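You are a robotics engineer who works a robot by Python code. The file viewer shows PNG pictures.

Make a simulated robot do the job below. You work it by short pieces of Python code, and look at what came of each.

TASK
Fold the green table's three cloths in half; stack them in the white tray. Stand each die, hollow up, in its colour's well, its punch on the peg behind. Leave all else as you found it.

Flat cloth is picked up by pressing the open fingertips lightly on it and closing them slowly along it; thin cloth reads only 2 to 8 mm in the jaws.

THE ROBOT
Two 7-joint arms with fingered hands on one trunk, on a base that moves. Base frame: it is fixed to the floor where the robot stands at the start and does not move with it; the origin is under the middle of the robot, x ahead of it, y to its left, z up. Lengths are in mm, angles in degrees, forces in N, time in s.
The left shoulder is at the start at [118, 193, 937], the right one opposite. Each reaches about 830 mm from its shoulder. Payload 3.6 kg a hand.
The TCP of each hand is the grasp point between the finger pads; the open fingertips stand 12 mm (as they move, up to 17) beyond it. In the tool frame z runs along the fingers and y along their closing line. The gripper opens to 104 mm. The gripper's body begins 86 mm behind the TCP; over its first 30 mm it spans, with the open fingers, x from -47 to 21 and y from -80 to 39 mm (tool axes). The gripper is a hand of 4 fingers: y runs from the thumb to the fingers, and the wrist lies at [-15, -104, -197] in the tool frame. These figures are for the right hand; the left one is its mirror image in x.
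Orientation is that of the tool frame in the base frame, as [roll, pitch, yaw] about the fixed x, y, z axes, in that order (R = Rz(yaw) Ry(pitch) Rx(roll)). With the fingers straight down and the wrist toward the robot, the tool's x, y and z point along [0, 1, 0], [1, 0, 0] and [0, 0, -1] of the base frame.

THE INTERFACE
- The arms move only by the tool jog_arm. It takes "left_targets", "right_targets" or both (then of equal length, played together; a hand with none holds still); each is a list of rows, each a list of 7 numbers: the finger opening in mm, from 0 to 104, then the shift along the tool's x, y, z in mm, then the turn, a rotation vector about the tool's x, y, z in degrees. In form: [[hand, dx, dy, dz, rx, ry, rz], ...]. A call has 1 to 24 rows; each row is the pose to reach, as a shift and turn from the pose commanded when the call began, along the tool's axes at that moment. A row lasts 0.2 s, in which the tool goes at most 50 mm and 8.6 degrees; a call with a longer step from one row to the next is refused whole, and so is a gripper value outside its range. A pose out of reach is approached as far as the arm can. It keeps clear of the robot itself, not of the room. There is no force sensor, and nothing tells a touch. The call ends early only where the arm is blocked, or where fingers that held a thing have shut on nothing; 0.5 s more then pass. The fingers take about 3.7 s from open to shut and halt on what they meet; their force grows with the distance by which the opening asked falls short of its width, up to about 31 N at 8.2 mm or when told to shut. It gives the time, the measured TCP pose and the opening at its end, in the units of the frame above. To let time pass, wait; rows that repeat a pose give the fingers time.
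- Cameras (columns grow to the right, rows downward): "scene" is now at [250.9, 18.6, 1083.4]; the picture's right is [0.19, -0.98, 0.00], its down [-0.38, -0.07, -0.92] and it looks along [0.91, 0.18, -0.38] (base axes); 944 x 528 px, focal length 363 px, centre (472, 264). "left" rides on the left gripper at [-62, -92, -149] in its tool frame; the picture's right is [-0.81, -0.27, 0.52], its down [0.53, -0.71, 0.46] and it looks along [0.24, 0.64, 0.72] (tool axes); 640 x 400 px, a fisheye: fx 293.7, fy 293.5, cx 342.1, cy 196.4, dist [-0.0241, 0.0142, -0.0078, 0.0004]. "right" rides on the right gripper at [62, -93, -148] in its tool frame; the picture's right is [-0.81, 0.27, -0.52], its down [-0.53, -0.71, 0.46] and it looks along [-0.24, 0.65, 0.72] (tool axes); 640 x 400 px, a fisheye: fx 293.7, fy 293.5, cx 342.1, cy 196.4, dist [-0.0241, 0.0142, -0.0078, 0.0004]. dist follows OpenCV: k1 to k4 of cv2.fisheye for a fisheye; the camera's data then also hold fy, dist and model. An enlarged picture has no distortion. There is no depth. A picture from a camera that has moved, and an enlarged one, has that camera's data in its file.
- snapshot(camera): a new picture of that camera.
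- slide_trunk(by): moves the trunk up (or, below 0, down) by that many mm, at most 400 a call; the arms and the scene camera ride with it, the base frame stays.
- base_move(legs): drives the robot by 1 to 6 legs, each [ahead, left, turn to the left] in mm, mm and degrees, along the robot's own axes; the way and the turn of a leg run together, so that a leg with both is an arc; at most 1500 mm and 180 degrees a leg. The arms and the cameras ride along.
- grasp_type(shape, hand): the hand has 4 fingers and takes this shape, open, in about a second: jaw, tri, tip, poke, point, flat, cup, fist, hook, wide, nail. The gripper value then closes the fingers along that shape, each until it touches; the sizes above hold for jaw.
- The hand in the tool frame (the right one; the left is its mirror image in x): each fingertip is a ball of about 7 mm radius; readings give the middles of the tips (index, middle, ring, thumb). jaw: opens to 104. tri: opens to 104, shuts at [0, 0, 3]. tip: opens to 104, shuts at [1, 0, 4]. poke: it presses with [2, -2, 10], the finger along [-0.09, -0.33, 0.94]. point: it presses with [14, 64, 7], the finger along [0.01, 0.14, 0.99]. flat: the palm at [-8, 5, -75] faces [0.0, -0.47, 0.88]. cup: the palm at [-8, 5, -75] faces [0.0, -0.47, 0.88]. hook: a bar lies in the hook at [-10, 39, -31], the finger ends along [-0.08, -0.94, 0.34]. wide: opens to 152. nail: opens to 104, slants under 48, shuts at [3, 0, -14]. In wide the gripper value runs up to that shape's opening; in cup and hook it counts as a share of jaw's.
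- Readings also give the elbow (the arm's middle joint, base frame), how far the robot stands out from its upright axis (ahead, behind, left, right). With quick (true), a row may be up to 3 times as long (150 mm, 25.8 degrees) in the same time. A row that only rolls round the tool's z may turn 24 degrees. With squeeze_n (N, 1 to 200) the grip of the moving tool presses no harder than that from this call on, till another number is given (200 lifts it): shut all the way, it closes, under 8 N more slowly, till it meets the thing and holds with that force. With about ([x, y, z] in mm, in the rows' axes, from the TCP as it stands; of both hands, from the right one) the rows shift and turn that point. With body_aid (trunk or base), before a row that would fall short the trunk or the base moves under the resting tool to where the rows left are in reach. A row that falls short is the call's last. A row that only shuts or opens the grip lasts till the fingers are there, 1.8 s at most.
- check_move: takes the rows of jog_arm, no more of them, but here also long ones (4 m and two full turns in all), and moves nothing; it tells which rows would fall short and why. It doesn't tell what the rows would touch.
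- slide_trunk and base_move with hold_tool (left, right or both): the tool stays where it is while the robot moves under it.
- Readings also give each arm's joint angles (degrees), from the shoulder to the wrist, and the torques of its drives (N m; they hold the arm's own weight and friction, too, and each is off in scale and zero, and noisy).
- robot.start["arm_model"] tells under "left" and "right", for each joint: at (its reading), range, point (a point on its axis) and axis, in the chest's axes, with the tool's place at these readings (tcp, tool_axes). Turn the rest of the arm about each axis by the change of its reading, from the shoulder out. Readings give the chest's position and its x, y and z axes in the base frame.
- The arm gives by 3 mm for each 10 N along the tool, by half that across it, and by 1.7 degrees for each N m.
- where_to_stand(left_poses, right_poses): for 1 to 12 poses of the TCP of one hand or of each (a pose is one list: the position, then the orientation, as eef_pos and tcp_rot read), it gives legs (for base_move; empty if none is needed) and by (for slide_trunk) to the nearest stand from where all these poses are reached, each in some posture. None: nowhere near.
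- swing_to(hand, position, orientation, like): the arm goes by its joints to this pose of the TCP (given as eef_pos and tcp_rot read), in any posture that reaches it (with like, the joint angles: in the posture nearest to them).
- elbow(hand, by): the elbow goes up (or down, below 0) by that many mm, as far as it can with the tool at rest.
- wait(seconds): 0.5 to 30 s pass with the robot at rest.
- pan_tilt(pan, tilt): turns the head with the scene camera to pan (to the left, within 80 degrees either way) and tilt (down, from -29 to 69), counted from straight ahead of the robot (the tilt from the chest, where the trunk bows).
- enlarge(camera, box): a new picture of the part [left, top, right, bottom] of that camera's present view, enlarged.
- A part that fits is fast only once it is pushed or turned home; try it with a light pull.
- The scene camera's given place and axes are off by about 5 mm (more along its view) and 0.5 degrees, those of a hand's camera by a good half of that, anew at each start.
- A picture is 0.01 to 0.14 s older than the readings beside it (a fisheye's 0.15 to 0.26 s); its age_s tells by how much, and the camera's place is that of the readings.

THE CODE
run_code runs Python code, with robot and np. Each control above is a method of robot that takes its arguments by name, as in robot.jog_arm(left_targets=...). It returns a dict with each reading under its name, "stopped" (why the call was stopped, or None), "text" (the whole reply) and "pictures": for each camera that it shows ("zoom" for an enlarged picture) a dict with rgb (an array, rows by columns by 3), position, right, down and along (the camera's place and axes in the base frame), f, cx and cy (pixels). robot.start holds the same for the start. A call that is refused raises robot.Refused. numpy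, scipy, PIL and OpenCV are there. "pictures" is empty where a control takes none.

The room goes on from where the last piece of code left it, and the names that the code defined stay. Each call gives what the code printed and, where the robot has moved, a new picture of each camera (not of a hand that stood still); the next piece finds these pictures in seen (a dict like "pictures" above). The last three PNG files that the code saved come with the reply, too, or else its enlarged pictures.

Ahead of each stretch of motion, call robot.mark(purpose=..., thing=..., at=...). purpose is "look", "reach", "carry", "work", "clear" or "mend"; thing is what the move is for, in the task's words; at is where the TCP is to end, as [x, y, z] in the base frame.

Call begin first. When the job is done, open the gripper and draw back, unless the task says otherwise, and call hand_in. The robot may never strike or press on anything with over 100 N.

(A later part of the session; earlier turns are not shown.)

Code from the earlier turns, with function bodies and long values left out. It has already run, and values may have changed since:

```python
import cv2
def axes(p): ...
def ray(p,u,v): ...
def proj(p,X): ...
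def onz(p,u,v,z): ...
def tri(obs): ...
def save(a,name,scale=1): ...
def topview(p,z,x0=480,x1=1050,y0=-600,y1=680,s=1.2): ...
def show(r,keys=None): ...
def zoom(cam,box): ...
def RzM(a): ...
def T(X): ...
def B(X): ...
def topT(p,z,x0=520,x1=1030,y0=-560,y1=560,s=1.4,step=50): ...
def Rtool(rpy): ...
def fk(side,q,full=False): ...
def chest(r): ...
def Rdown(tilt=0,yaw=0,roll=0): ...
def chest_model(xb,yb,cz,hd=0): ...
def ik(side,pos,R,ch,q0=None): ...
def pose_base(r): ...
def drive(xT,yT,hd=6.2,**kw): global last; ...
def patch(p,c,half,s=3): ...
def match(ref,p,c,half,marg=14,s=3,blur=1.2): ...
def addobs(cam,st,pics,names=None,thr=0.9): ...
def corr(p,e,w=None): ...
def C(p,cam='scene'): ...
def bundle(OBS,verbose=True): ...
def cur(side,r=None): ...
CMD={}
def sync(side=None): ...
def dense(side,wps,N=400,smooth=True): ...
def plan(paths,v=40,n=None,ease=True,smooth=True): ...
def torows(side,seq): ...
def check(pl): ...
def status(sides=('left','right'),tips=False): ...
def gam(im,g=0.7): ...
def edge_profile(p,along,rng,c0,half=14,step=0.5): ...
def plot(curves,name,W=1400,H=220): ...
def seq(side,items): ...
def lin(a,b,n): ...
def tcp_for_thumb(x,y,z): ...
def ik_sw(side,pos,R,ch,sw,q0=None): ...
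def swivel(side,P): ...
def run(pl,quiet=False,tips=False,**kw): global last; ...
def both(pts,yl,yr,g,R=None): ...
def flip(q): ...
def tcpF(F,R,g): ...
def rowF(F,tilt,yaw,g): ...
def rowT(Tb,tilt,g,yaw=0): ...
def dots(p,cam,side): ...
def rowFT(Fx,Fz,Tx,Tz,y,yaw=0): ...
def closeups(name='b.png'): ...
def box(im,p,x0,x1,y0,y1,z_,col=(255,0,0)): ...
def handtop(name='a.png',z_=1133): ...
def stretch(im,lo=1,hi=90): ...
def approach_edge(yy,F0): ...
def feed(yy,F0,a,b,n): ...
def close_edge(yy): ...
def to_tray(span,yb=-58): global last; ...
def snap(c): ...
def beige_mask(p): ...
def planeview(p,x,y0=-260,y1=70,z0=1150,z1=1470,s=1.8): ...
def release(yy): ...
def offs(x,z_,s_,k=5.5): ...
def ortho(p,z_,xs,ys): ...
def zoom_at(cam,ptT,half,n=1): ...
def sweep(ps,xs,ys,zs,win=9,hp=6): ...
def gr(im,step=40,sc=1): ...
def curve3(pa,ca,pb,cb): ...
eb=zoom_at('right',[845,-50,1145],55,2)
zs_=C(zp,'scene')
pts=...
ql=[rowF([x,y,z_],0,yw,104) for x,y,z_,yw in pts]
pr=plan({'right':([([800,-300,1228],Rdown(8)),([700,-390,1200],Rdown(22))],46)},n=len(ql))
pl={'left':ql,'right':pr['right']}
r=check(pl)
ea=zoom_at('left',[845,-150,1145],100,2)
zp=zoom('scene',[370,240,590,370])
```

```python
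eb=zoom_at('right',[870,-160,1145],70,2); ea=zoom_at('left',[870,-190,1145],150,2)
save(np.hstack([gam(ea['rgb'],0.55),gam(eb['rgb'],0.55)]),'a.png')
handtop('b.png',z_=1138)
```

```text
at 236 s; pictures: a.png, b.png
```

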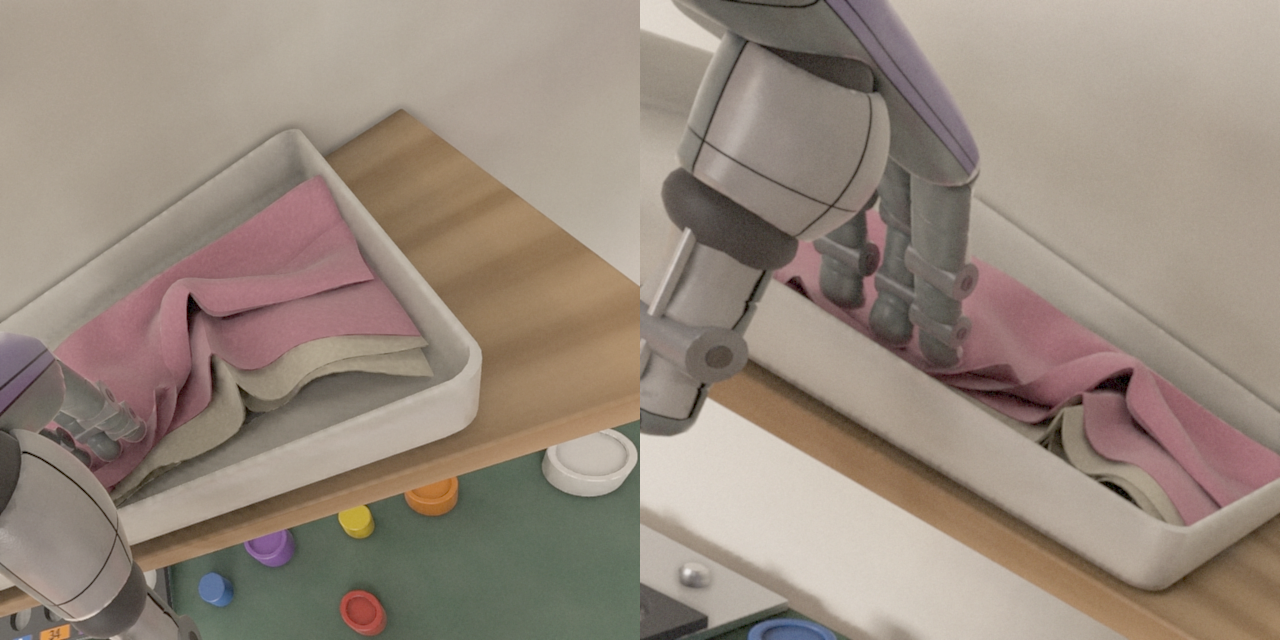

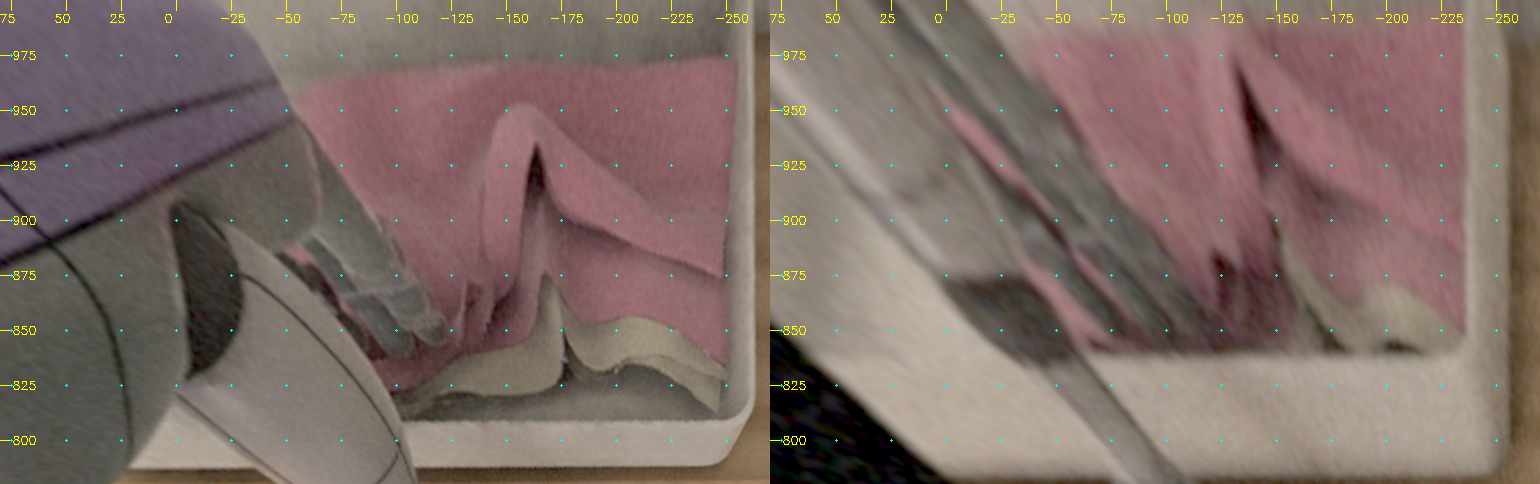

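```python
robot.mark(purpose='mend',thing='stack of cloths',at=B([785,-40,1149]).tolist())
pts=[(846,-112,1144.5,12),(846,-105,1144.3,12),(846,-97,1144.2,12),(846,-88,1144.2,12),(846,-79,1144.2,12),(846,-70,1144.2,11),(846,-61,1144.2,10),(846,-52,1144.2,9),(846,-44,1144.2,7),(845,-38,1144.2,6),(844,-34,1144.2,5)]
pl={'left':[rowF([x,y,z_],0,yw,104) for x,y,z_,yw in pts]}
run(pl,tips=True)
eb=zoom_at('right',[870,-120,1145],80,2); ea=zoom_at('left',[870,-140,1145],150,2)
save(np.hstack([gam(ea['rgb'],0.55),gam(eb['rgb'],0.55)]),'a.png')
zp=zoom('scene',[340,240,600,380]); save(gam(zp['rgb'],0.6),'b.png')
handtop('c.png',z_=1138)
```

```text
left pos [ 784.1  -39.6 1149.3] err [-0.6 -0.4  1.1] rot err [ 0.3 -0.2 -0. ] g 104.0 q [114.9, 22.4, -76.8, 95.9, 58.9, -95.7, 73.4] tq [14.79, -0.52, 5.4, 0.72, -0.26, -0.22, 0.03] elbow [ 579.  227. 1272.]
   tips [[-6.0, 59.6, 2.9], [10.8, 59.3, 3.8], [28.3, 58.3, -0.1], [-0.5, -59.3, 1.8]]
at 239 s; pictures: scene, left, a.png, b.png, c.png
```

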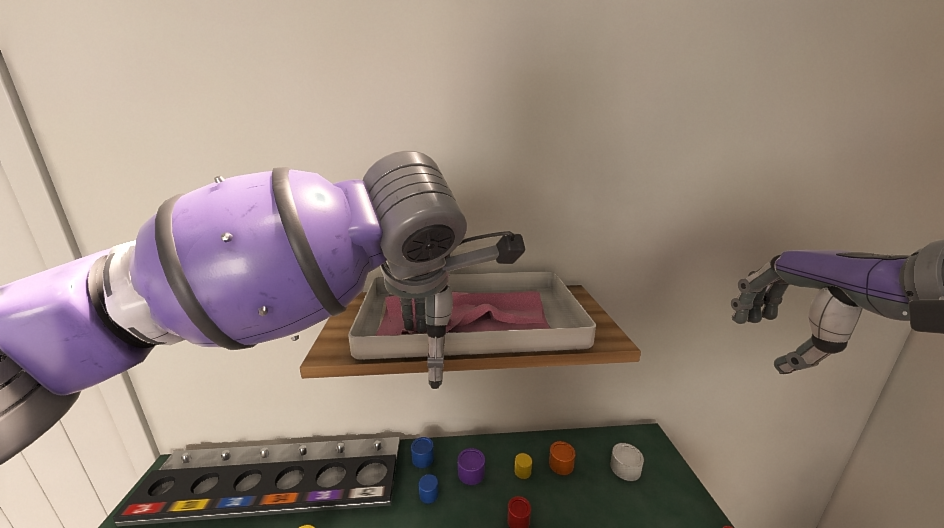

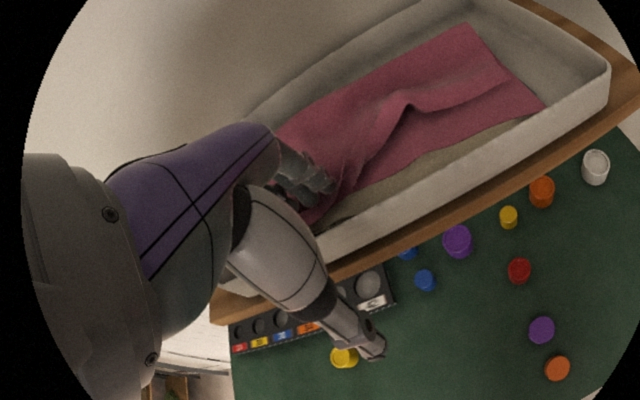

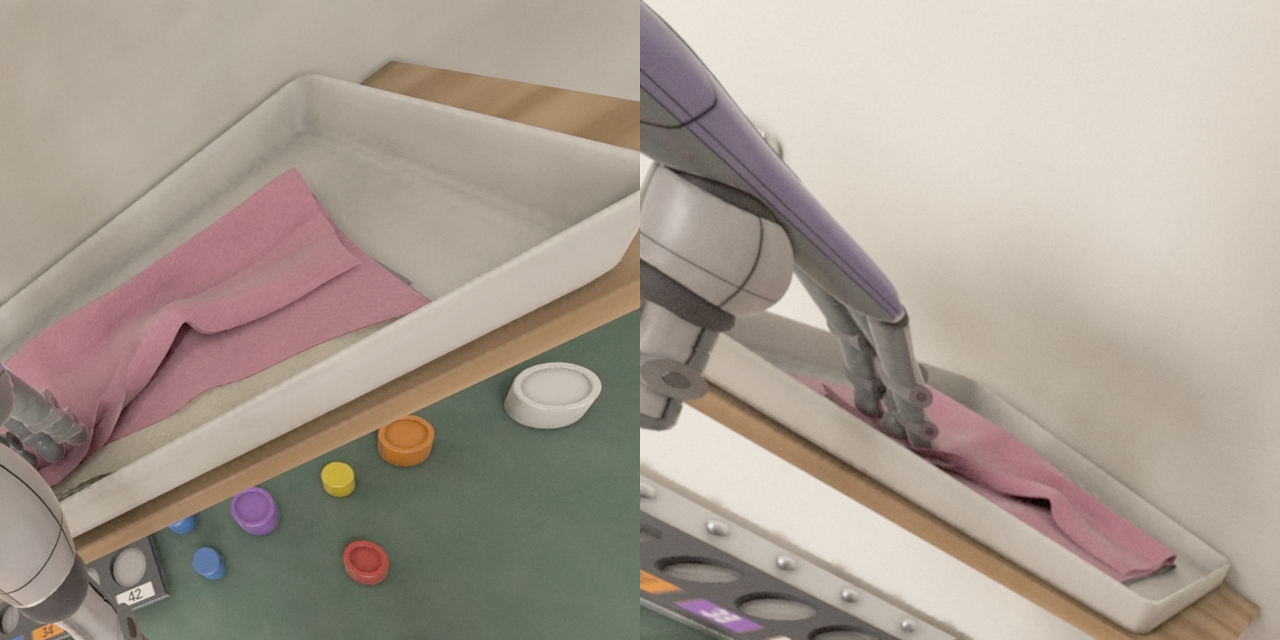

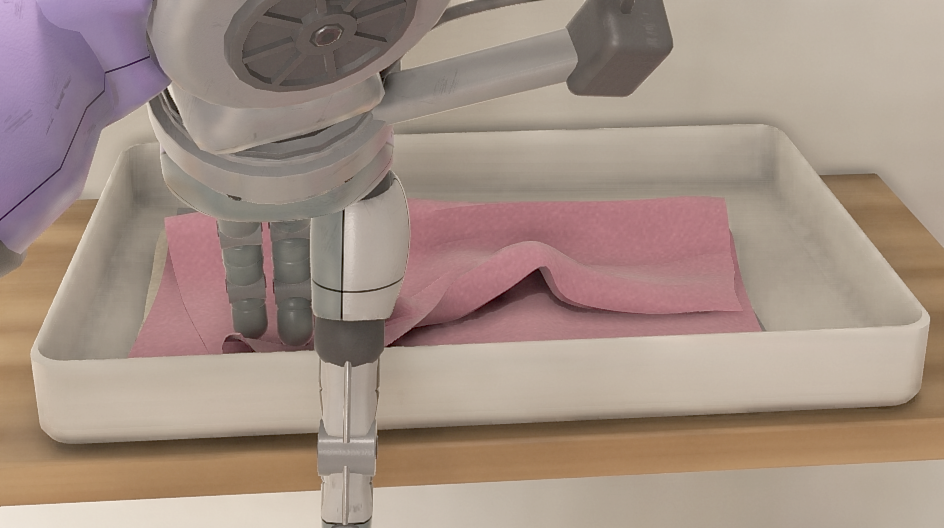

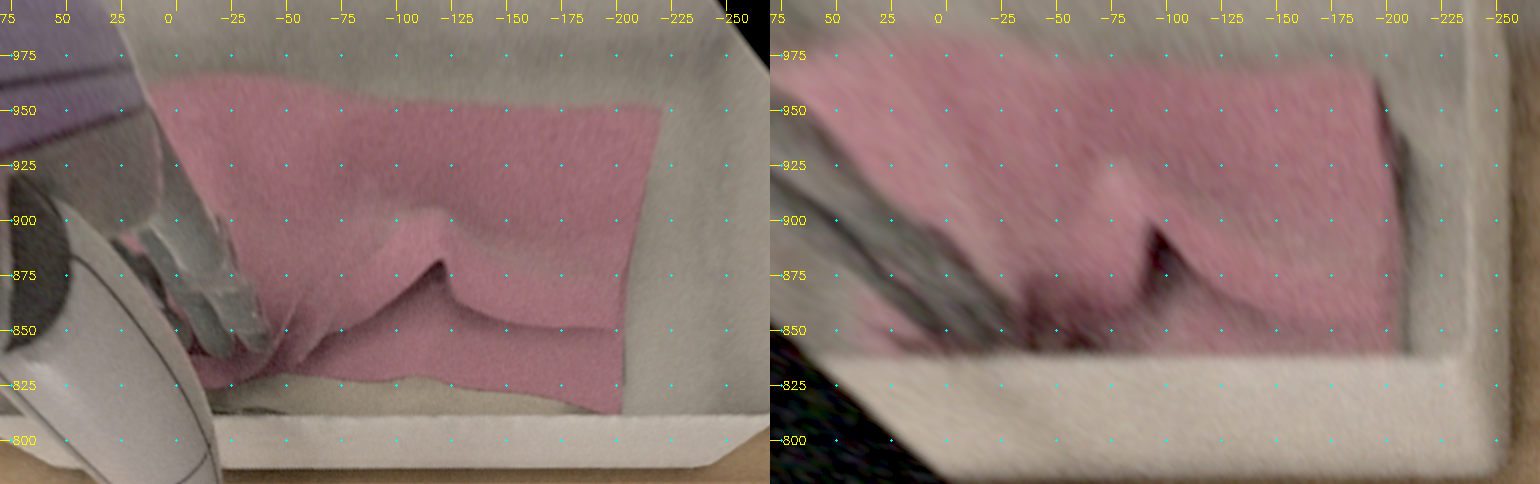

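```python
eb=zoom_at('right',[900,-203,1145],22,4); ea=zoom_at('left',[900,-200,1145],35,4)
save(np.hstack([gr(stretch(ea['rgb'])),gr(stretch(eb['rgb']))]),'a.png')
z2=zoom_at('scene',[890,-200,1145],25,2); z1=zoom_at('scene',[890,45,1145],25,2)
print(z1['rgb'].shape)
save(np.hstack([gr(gam(z1['rgb'],0.6)),gr(gam(z2['rgb'],0.6))]),'b.png')
```

```text
(528, 944, 3)
at 239 s; pictures: a.png, b.png
```

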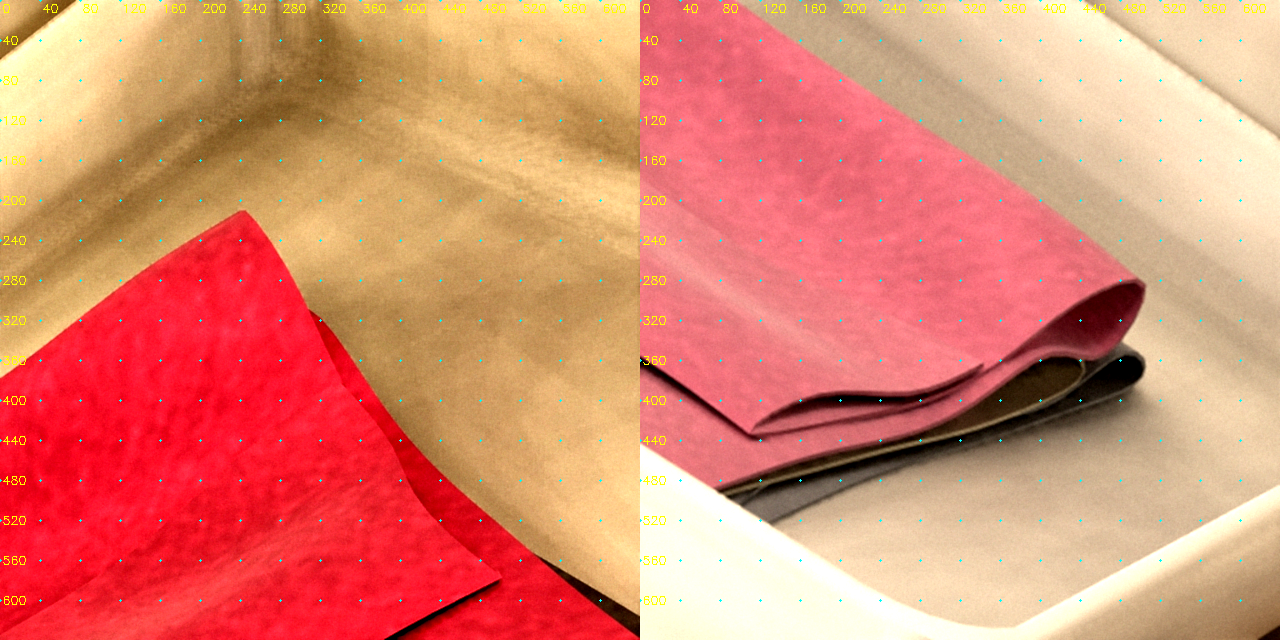

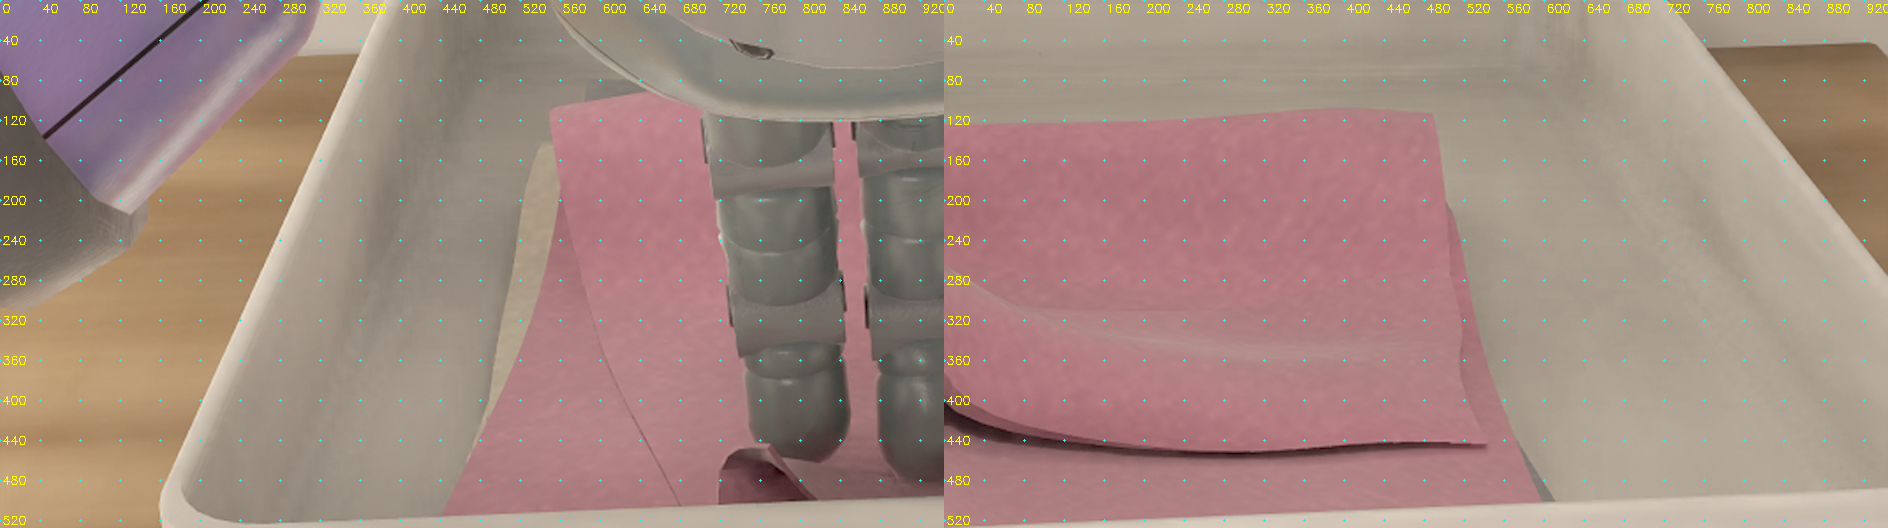

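```python
def sideview(p,y,x0=810,x1=960,z0=1120,z1=1180,s=8):
    xs=x0+np.arange(int((x1-x0)*s))/s; zs=z1-np.arange(int((z1-z0)*s))/s
    Z,X=np.meshgrid(zs,xs,indexing='ij'); uv=proj(p,B(np.stack([X.ravel(),np.full(Z.size,y),Z.ravel()],1))).astype(np.float32)
    im=np.ascontiguousarray(cv2.remap(stretch(p['rgb']),uv[:,0].reshape(Z.shape),uv[:,1].reshape(Z.shape),cv2.INTER_CUBIC))
    for v in range(z0,z1,10):
        cv2.putText(im,str(v),(2,int((z1-v)*s)+4),0,0.4,(255,255,0),1)
        for x in range(x0,x1,10): cv2.circle(im,(int((x-x0)*s),int((z1-v)*s)),1,(0,255,255),-1)
    for x in range(x0,x1,10): cv2.putText(im,str(x),(int((x-x0)*s)-12,14),0,0.4,(255,255,0),1)
    return im
X,e=tri([(ea,500,578),(eb,112,432),(z2,541,443)]); print('crease',T(X),e)
X,e=tri([(ea,245,211),(eb,497,281),(z2,489,113)]); print('apex',T(X),e)
save(sideview(eb,-199.5),'a.png')
```

```text
crease [ 851.37 -200.13 1138.04] [1.13 1.19 0.1 ]
apex [ 922.78 -209.65 1154.91] [0.82 0.58 0.31]
at 239 s; pictures: a.png
```

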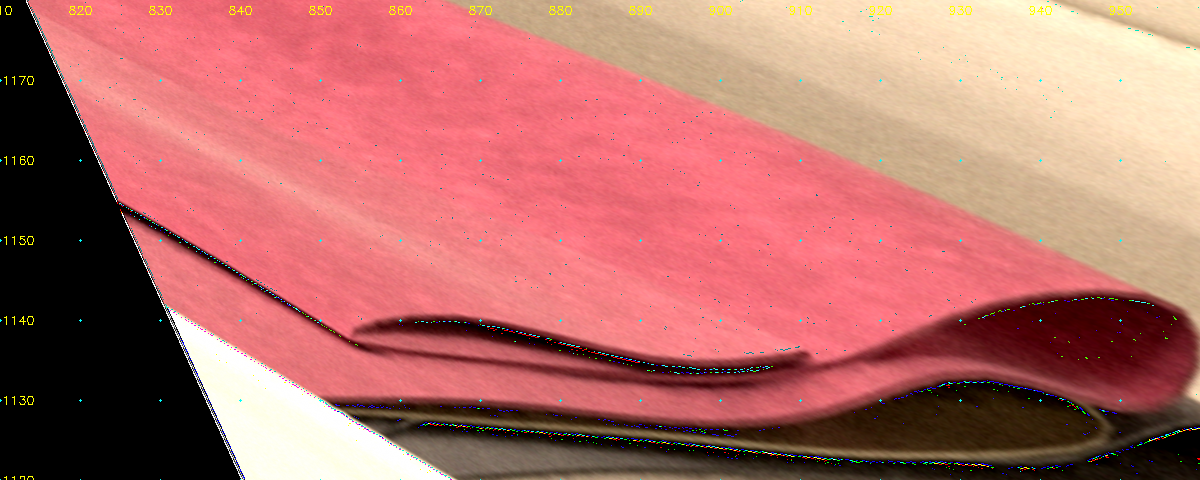

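```python
def sideview(p,yf,x0=810,x1=960,z0=1120,z1=1180,s=8):
    xs=x0+np.arange(int((x1-x0)*s))/s; zs=z1-np.arange(int((z1-z0)*s))/s
    Z,X=np.meshgrid(zs,xs,indexing='ij'); uv=proj(p,B(np.stack([X.ravel(),yf(X.ravel()),Z.ravel()],1))).astype(np.float32)
    im=np.ascontiguousarray(cv2.remap(gam(p['rgb'],0.6),uv[:,0].reshape(Z.shape),uv[:,1].reshape(Z.shape),cv2.INTER_LINEAR))
    for v in range(z0,z1,10):
        cv2.putText(im,str(v),(2,int((z1-v)*s)+4),0,0.4,(255,255,0),1)
        for x in range(x0,x1,10): cv2.circle(im,(int((x-x0)*s),int((z1-v)*s)),1,(0,255,255),-1)
    for x in range(x0,x1,10): cv2.putText(im,str(x),(int((x-x0)*s)-12,14),0,0.4,(255,255,0),1)
    return im
save(sideview(eb,lambda x:-200.8-(x-851)*0.125),'a.png')
```

```text
at 239 s; pictures: a.png
```

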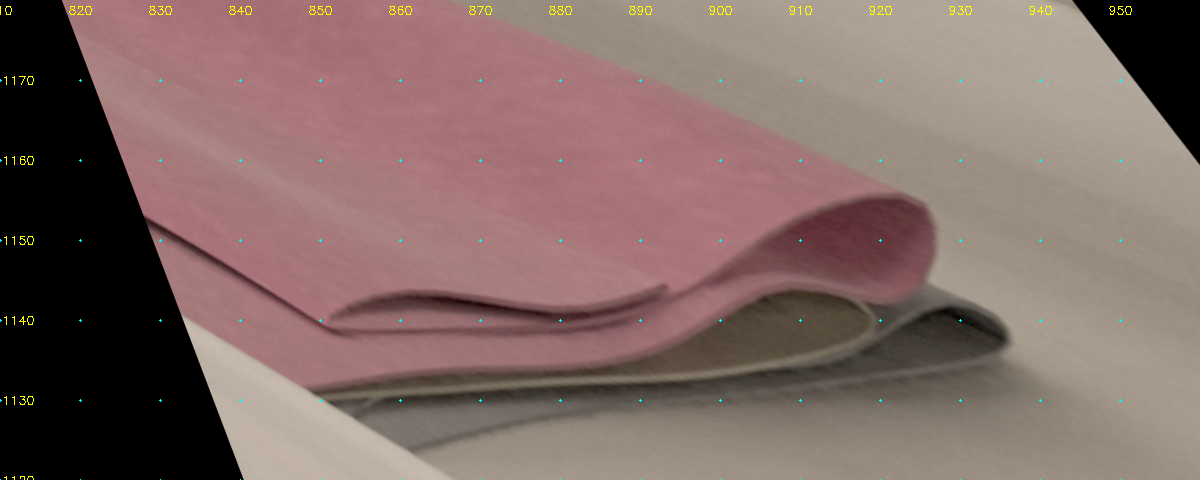

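```python
yy={'left':12.0,'right':-182.0}
robot.mark(purpose='mend',thing='pink cloth',at=B([912,-85,1195]).tolist())
c0=CMD['left'][0]
pl=plan({'left':([(c0+[0,0,45],Rdown(0,4)),([850,-5,1212],Rdown(-4,0)),([912,yy['left'],1195],Rdown(-12))],[(0,104),(0.15,104),(1,32)]),
         'right':([([790,-330,1215],Rdown(12)),([870,-230,1218],Rdown(-2)),([912,yy['right'],1195],Rdown(-12))],[(0,46),(1,32)])},n=17)
print(np.array([p_[0] for p_ in pl['left']]).round(),[round(p_[2]) for p_ in pl['left']])
r=check(pl)
if 'every row' in r['text']:
    run(pl,tips=True)
handtop('a.png',z_=1140)
zp=zoom('scene',[340,240,600,380]); save(gam(zp['rgb'],0.6),'b.png')
```

```text
[[ 785.  -39. 1151.]
 [ 785.  -39. 1157.]
 [ 785.  -39. 1165.]
 [ 785.  -39. 1175.]
 [ 785.  -39. 1184.]
 [ 785.  -39. 1191.]
 [ 786.  -39. 1196.]
 [ 792.  -35. 1201.]
 [ 802.  -29. 1205.]
 [ 816.  -21. 1208.]
 [ 831.  -13. 1211.]
 [ 847.   -6. 1212.]
 [ 863.   -1. 1211.]
 [ 883.    5. 1205.]
 [ 898.    9. 1200.]
 [ 908.   11. 1196.]
 [ 912.   12. 1195.]] [104, 104, 104, 101, 95, 89, 83, 77, 71, 64, 58, 52, 46, 40, 36, 33, 32]
check: every row is in reach
left fingertips at the last pose, as now bent (base frame): [[963.0, 110.0, 1180.0], [961.0, 127.0, 1179.0], [960.0, 144.0, 1183.0], [847.0, 104.0, 1206.0]]
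right fingertips at the last pose, as now bent (base frame): [[954.0, -73.0, 1185.0], [956.0, -90.0, 1185.0], [959.0, -107.0, 1189.0], [895.0, -86.0, 1198.0]]
left pos [ 910.2   12.4 1194.4] err [-1.8  0.4 -0.6] rot err [-0.1  0.1  0.1] g 32.2 q [125.4, -5.4, -71.7, 10.0, 69.2, -83.4, 15.6] tq [19.7, -0.03, 0.72, 3.09, -0.2, 0.41, 0.07] elbow [ 576.   77. 1330.]
   tips [[-5.2, 22.5, 4.1], [10.6, 22.0, 3.3], [27.1, 23.5, 0.0], [-0.3, -24.2, 3.1]]
right pos [ 912.2 -181.7 1195.3] err [0.2 0.3 0.3] rot err [0.1 0.  0. ] g 32.4 q [121.3, 3.7, -58.3, 22.1, 56.8, -87.5, 14.7] tq [18.49, 0.77, 2.68, 2.73, -0.05, 0.43, 0.12] elbow [ 582. -246. 1316.]
   tips [[6.0, 22.7, 4.0], [-11.2, 22.4, 4.5], [-28.2, 23.5, -0.1], [0.0, -23.5, 2.7]]
at 243 s; pictures: scene, right, left, a.png, b.png
```

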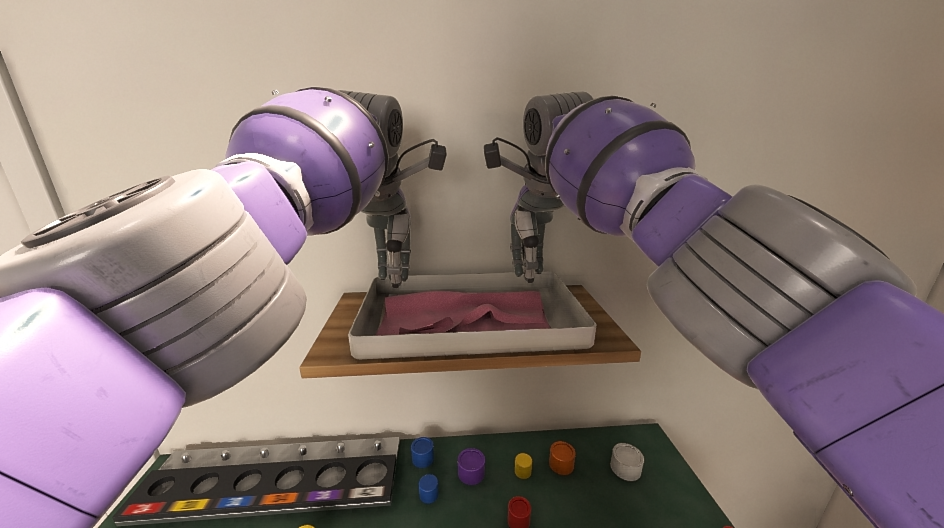

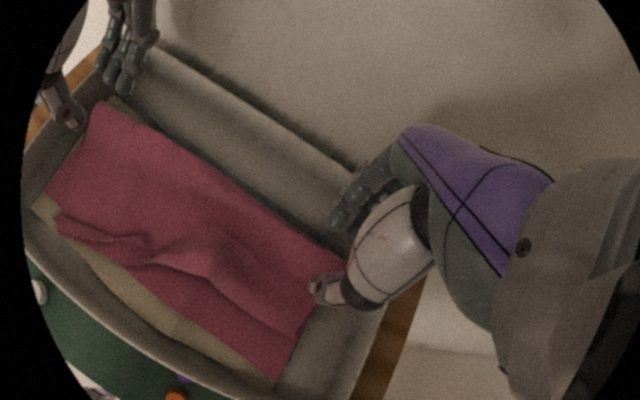

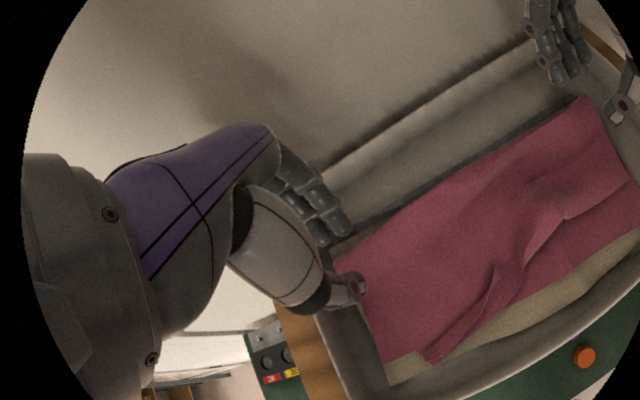

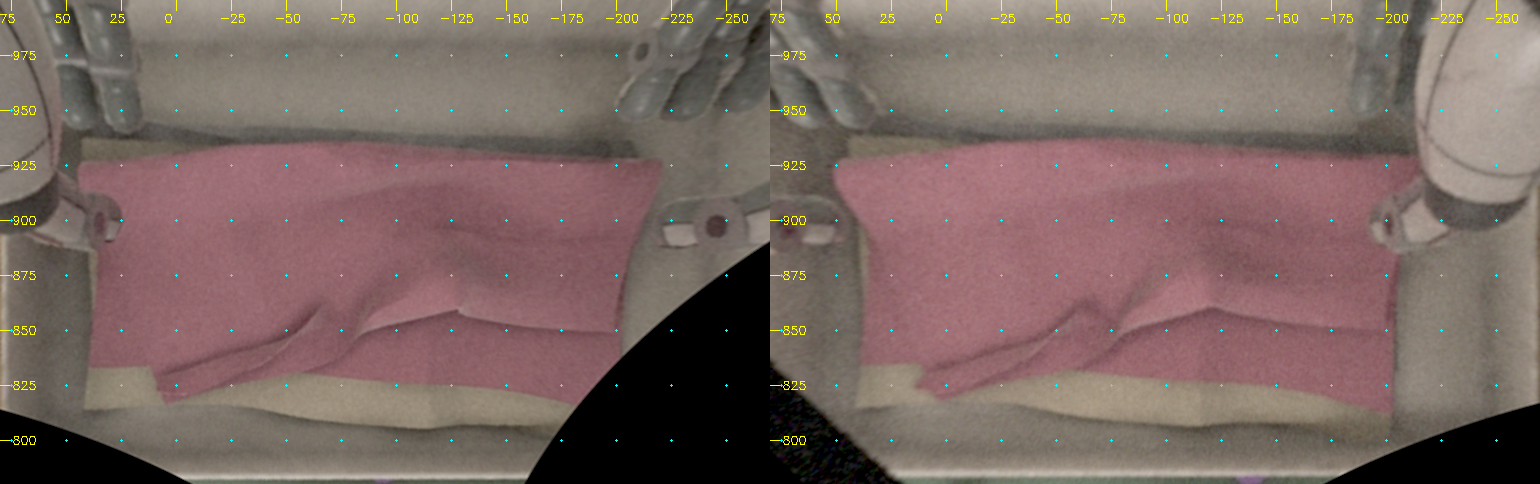

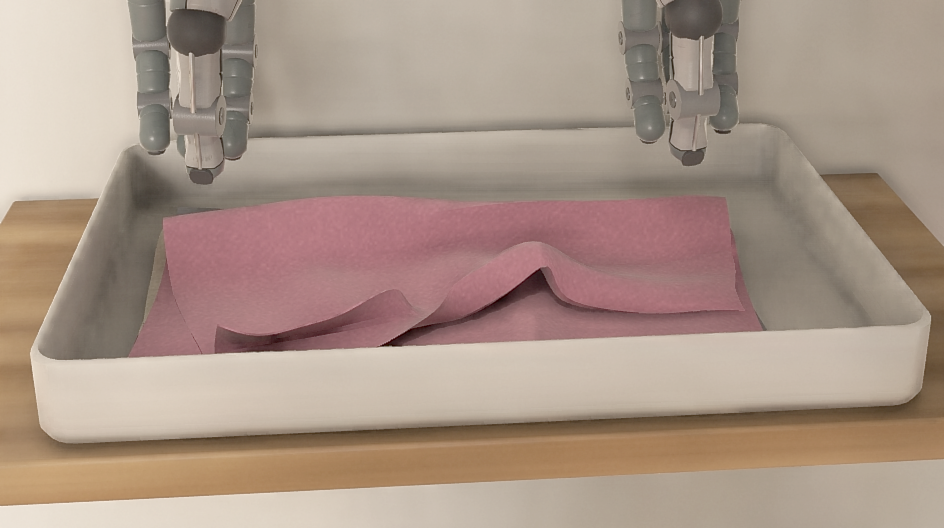

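```python
ea=zoom_at('left',[915,10,1150],50,3); eb=zoom_at('right',[915,15,1150],35,3); z1=zoom_at('scene',[915,0,1150],22,2)
save(np.vstack([np.hstack([gr(gam(ea['rgb'],0.55)),gr(gam(eb['rgb'],0.55))]),np.pad(gr(gam(z1['rgb'],0.6)),((0,0),(0,336),(0,0)))]),'a.png')
for p in (ea,eb,z1): print(T(p['position']))
```

```text
[ 852.62  -48.99 1352.  ]
[ 853.61 -122.49 1362.66]
[ 393.35  -59.14 1402.18]
at 243 s; pictures: a.png
```

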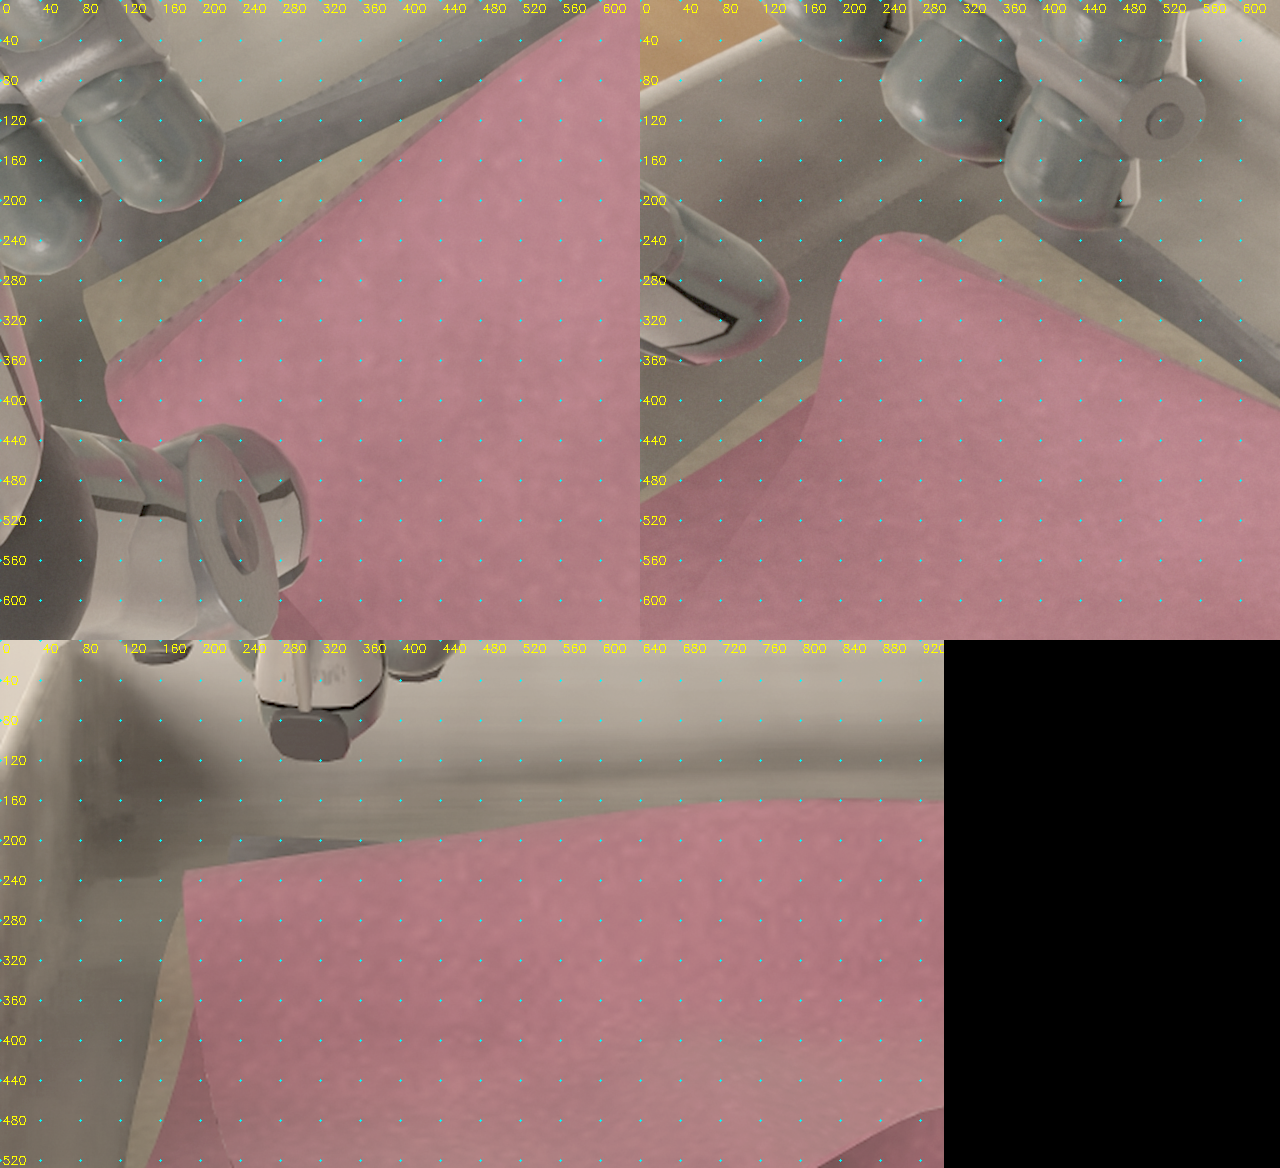

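```python
def loopfit(pa,ca,pb,cb,ys,r_=7):
    # silhouettes: circle of radius r_ tangent to both view rays
    def dens(c):
        c=np.array(c,float); t=np.linspace(0,len(c)-1,120); return np.stack([np.interp(t,np.arange(len(c)),c[:,i]) for i in (0,1)],1)
    out=[]
    for y in ys:
        L_=[]
        for p,c in((pa,ca),(pb,cb)):
            best=None
            for u,v in dens(c):
                o,d=ray(p,u,v); o=T(o); d=T(d); X=o+d*(1156-o[2])/d[2] if abs(d[2])>0.6 else o+d*(920-o[0])/d[0]
                if best is None or abs(X[1]-y)<best[0]: best=(abs(X[1]-y),o,d)
            _,o,d=best; n=np.array([-d[2],d[0]]); n/=np.linalg.norm(n); L_.append((n,n@o[[0,2]]))
        c=np.linalg.solve(np.array([l[0] for l in L_]),np.array([l[1]-r_ for l in L_])); print(y,'centre',c.round(1),'top',round(c[1]+r_,1),'back',round(c[0]+r_,1))
loopfit(ea,[(110,362),(200,298),(300,222),(400,148),(480,85),(600,0)],z1,[(187,231),(280,218),(400,202),(520,185),(640,166),(760,159),(940,160)],[34,22,12,0,-15,-30])
print('beige'); X,e=tri([(ea,85,290),(eb,358,215)]); print(T(X),e)
print('L end'); curve3(ea,[(110,365),(106,385),(113,415),(133,443)],eb,[(290,238),(260,232),(230,238),(208,258),(193,300),(185,370)])
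ec=zoom_at('left',[915,-180,1150],40,3); ed=zoom_at('right',[915,-170,1150],50,3); z2=zoom_at('scene',[915,-180,1150],22,2)
save(np.vstack([np.hstack([gr(gam(ec['rgb'],0.55)),gr(gam(ed['rgb'],0.55))]),np.pad(gr(gam(z2['rgb'],0.6)),((0,0),(0,336),(0,0)))]),'a.png')
```

```text
34 centre [ 914.8 1150.4] top 1157.4 back 921.8
22 centre [ 915.4 1151.5] top 1158.5 back 922.4
12 centre [ 916.3 1152.1] top 1159.1 back 923.3
0 centre [ 917.3 1153.2] top 1160.2 back 924.3
-15 centre [ 918.5 1154.5] top 1161.5 back 925.5
-30 centre [ 919.9 1155.1] top 1162.1 back 926.9
beige
[ 935.68   40.17 1143.72] [0.65 0.65]
L end
   [ 918.2   33.4 1160.8] [0. 0.]
   [ 916.9   35.6 1159. ] [0. 0.]
   [ 913.9   37.3 1156.6] [0. 0.]
   [ 910.2   37.1 1154.6] [0. 0.]
at 243 s; pictures: a.png
```

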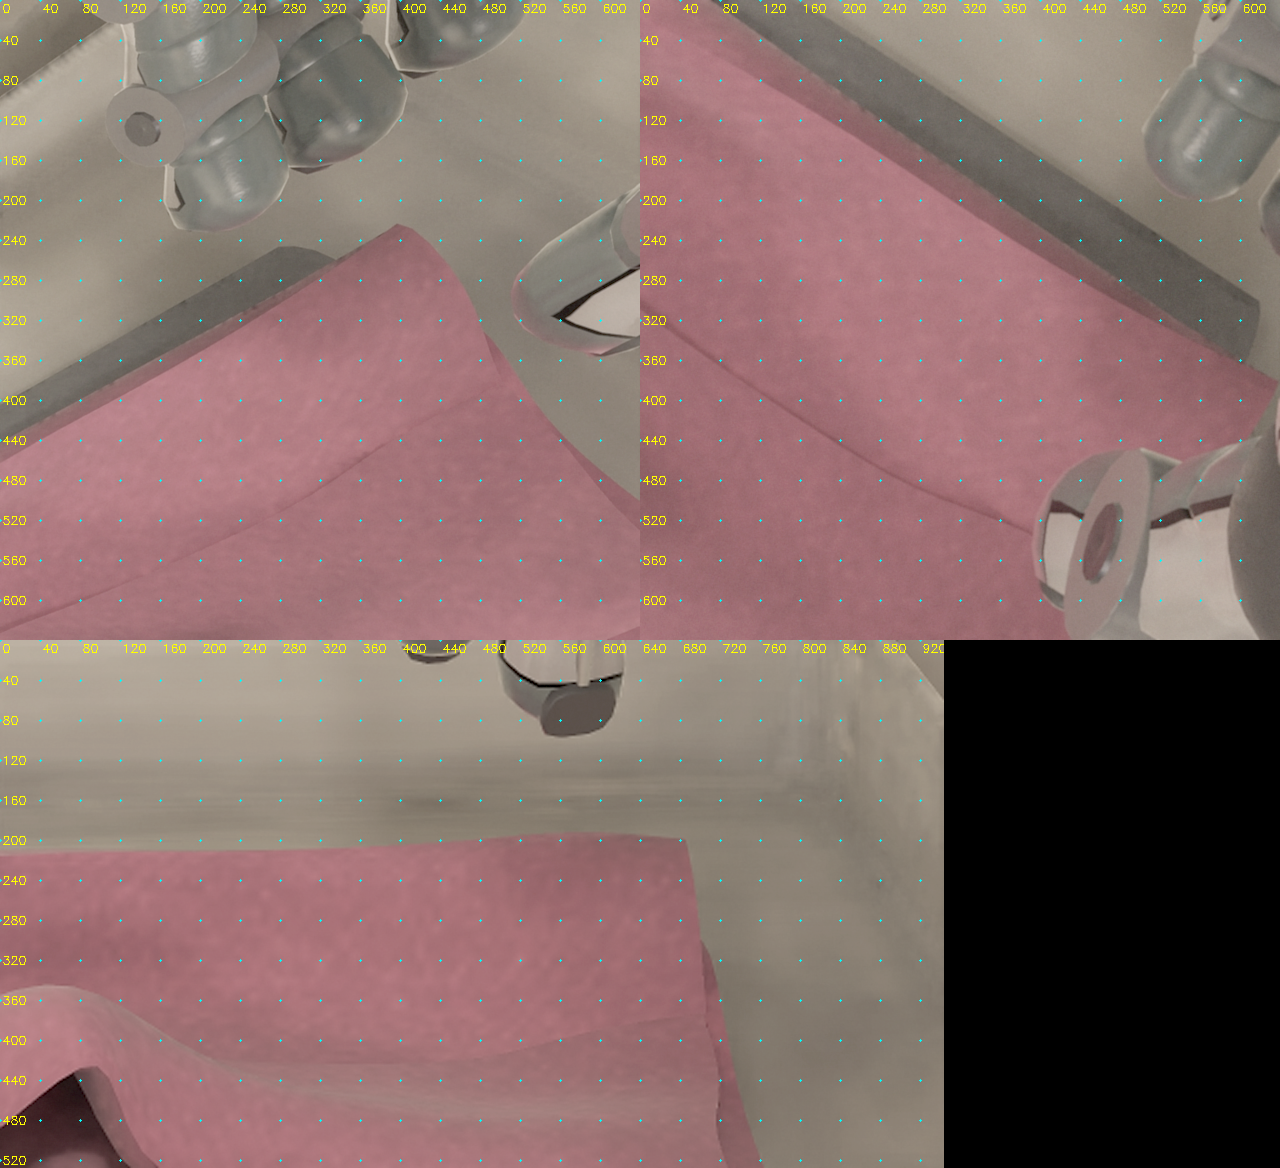

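```python
loopfit(ed,[(80,0),(200,90),(320,180),(440,262),(540,330),(635,382)],z2,[(0,215),(200,211),(400,205),(520,195),(600,192),(685,199)],[-150,-165,-182,-193,-205])
loopfit(ed,[(0,15),(100,85),(200,143),(320,207),(440,272),(540,332),(635,382)],z2,[(0,215),(200,211),(400,205),(520,195),(600,192),(685,199)],[-150,-165,-182,-193,-205])
```

```text
-150 centre [ 921.3 1148.5] top 1155.5 back 928.3
-165 centre [ 919.7 1149.2] top 1156.2 back 926.7
-182 centre [ 918.1 1150.6] top 1157.6 back 925.1
-193 centre [ 917.2 1151.3] top 1158.3 back 924.2
-205 centre [ 918. 1150.] top 1157.0 back 925.0
-150 centre [ 915.8 1151.1] top 1158.1 back 922.8
-165 centre [ 916.6 1150.6] top 1157.6 back 923.6
-182 centre [ 917.  1151.1] top 1158.1 back 924.0
-193 centre [ 916.9 1151.5] top 1158.5 back 923.9
-205 centre [ 917.9 1150. ] top 1157.0 back 924.9
at 243 s; pictures: none, as the robot has not moved
```

```python
robot.mark(purpose='mend',thing='pink cloth',at=B([914,-85,1159]).tolist())
Lr=[(933,1183,886,1190),(933,1175,885,1177),(933,1166,884,1163),(933,1159,884,1152),(933,1155.5,884,1146.8),(932,1155.5,888.5,1146.6),(931,1155.5,893,1147.2),(929.5,1155.5,896.5,1148.7),(927.5,1155.5,899.5,1151),(925,1155.5,902,1153),(922.5,1156,904,1154.5),(920.7,1156,905.5,1155)]
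Rr=[(935,1183,891,1192),(936,1175,893,1184),(936,1166,894,1174),(936,1158,895,1165),(936,1153,896,1159),(935,1152,897.5,1157),(933.5,1152,899.5,1156),(931.5,1152,901.5,1155.5),(929,1152.5,903.5,1155.5),(926.5,1153.5,905,1155.5),(924,1154.5,906,1155.5),(922,1155,906.8,1155.5)]
pl={'left':[rowFT(*a_,yy['left']) for a_ in Lr],'right':[rowFT(*a_,yy['right']) for a_ in Rr]}
for s_ in pl:
    q=pl[s_]; q+=[(q[-1][0]+[0,0,1],q[-1][1],0),(q[-1][0]+[0,0,2],q[-1][1],0)]
    print([round(p_[2]) for p_ in q],[round(np.degrees(np.arcsin(p_[1][0,2]))) for p_ in q])
r=check(pl)
if 'every row' in r['text']:
    run(pl,tips=True)
closeups('b.png')
zp=zoom('scene',[340,240,600,380]); save(gam(zp['rgb'],0.6),'a.png')
```

```text
[33, 33, 34, 34, 35, 29, 24, 19, 13, 8, 4, 0, 0, 0] [-7, -1, 5, 9, 11, 13, 14, 13, 11, 9, 8, 8, 8, 8]
[30, 29, 28, 27, 25, 23, 19, 15, 11, 7, 3, 0, 0, 0] [-10, -11, -9, -8, -7, -6, -5, -5, -4, -3, 0, 2, 2, 2]
check: every row is in reach
left fingertips at the last pose, as now bent (base frame): [[930.0, 107.0, 1160.0], [927.0, 123.0, 1160.0], [927.0, 140.0, 1164.0], [883.0, 108.0, 1155.0]]
right fingertips at the last pose, as now bent (base frame): [[951.0, -73.0, 1158.0], [953.0, -90.0, 1158.0], [955.0, -107.0, 1161.0], [905.0, -85.0, 1157.0]]
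left pos [ 912.7   11.7 1161.8] err [ 0.1 -0.3  0.8] rot err [ 0.2 -0.2 -0.1] g 0.0 q [115.0, 21.4, -78.2, 70.3, 55.5, -74.6, 50.1] tq [18.23, -0.93, 5.87, 1.31, -0.82, 0.5, 0.02] elbow [ 580.  222. 1273.]
   tips [[-6.4, 3.2, 4.2], [10.6, -2.2, 2.5], [26.6, -0.3, 0.1], [2.4, -6.0, 2.4]]
right pos [ 914.1 -181.6 1161.2] err [-0.1  0.4  0.5] rot err [0.  0.1 0. ] g 1.1 q [107.0, 20.3, -58.5, 63.5, 49.5, -83.3, 33.8] tq [18.33, -0.13, 6.06, 1.5, -0.24, 0.46, 0.09] elbow [ 577. -336. 1240.]
   tips [[6.0, 6.7, 2.2], [-10.8, 1.8, 4.2], [-27.6, 1.6, 0.1], [1.0, -6.4, 1.5]]
at 248 s; pictures: scene, right, left, b.png, a.png
```

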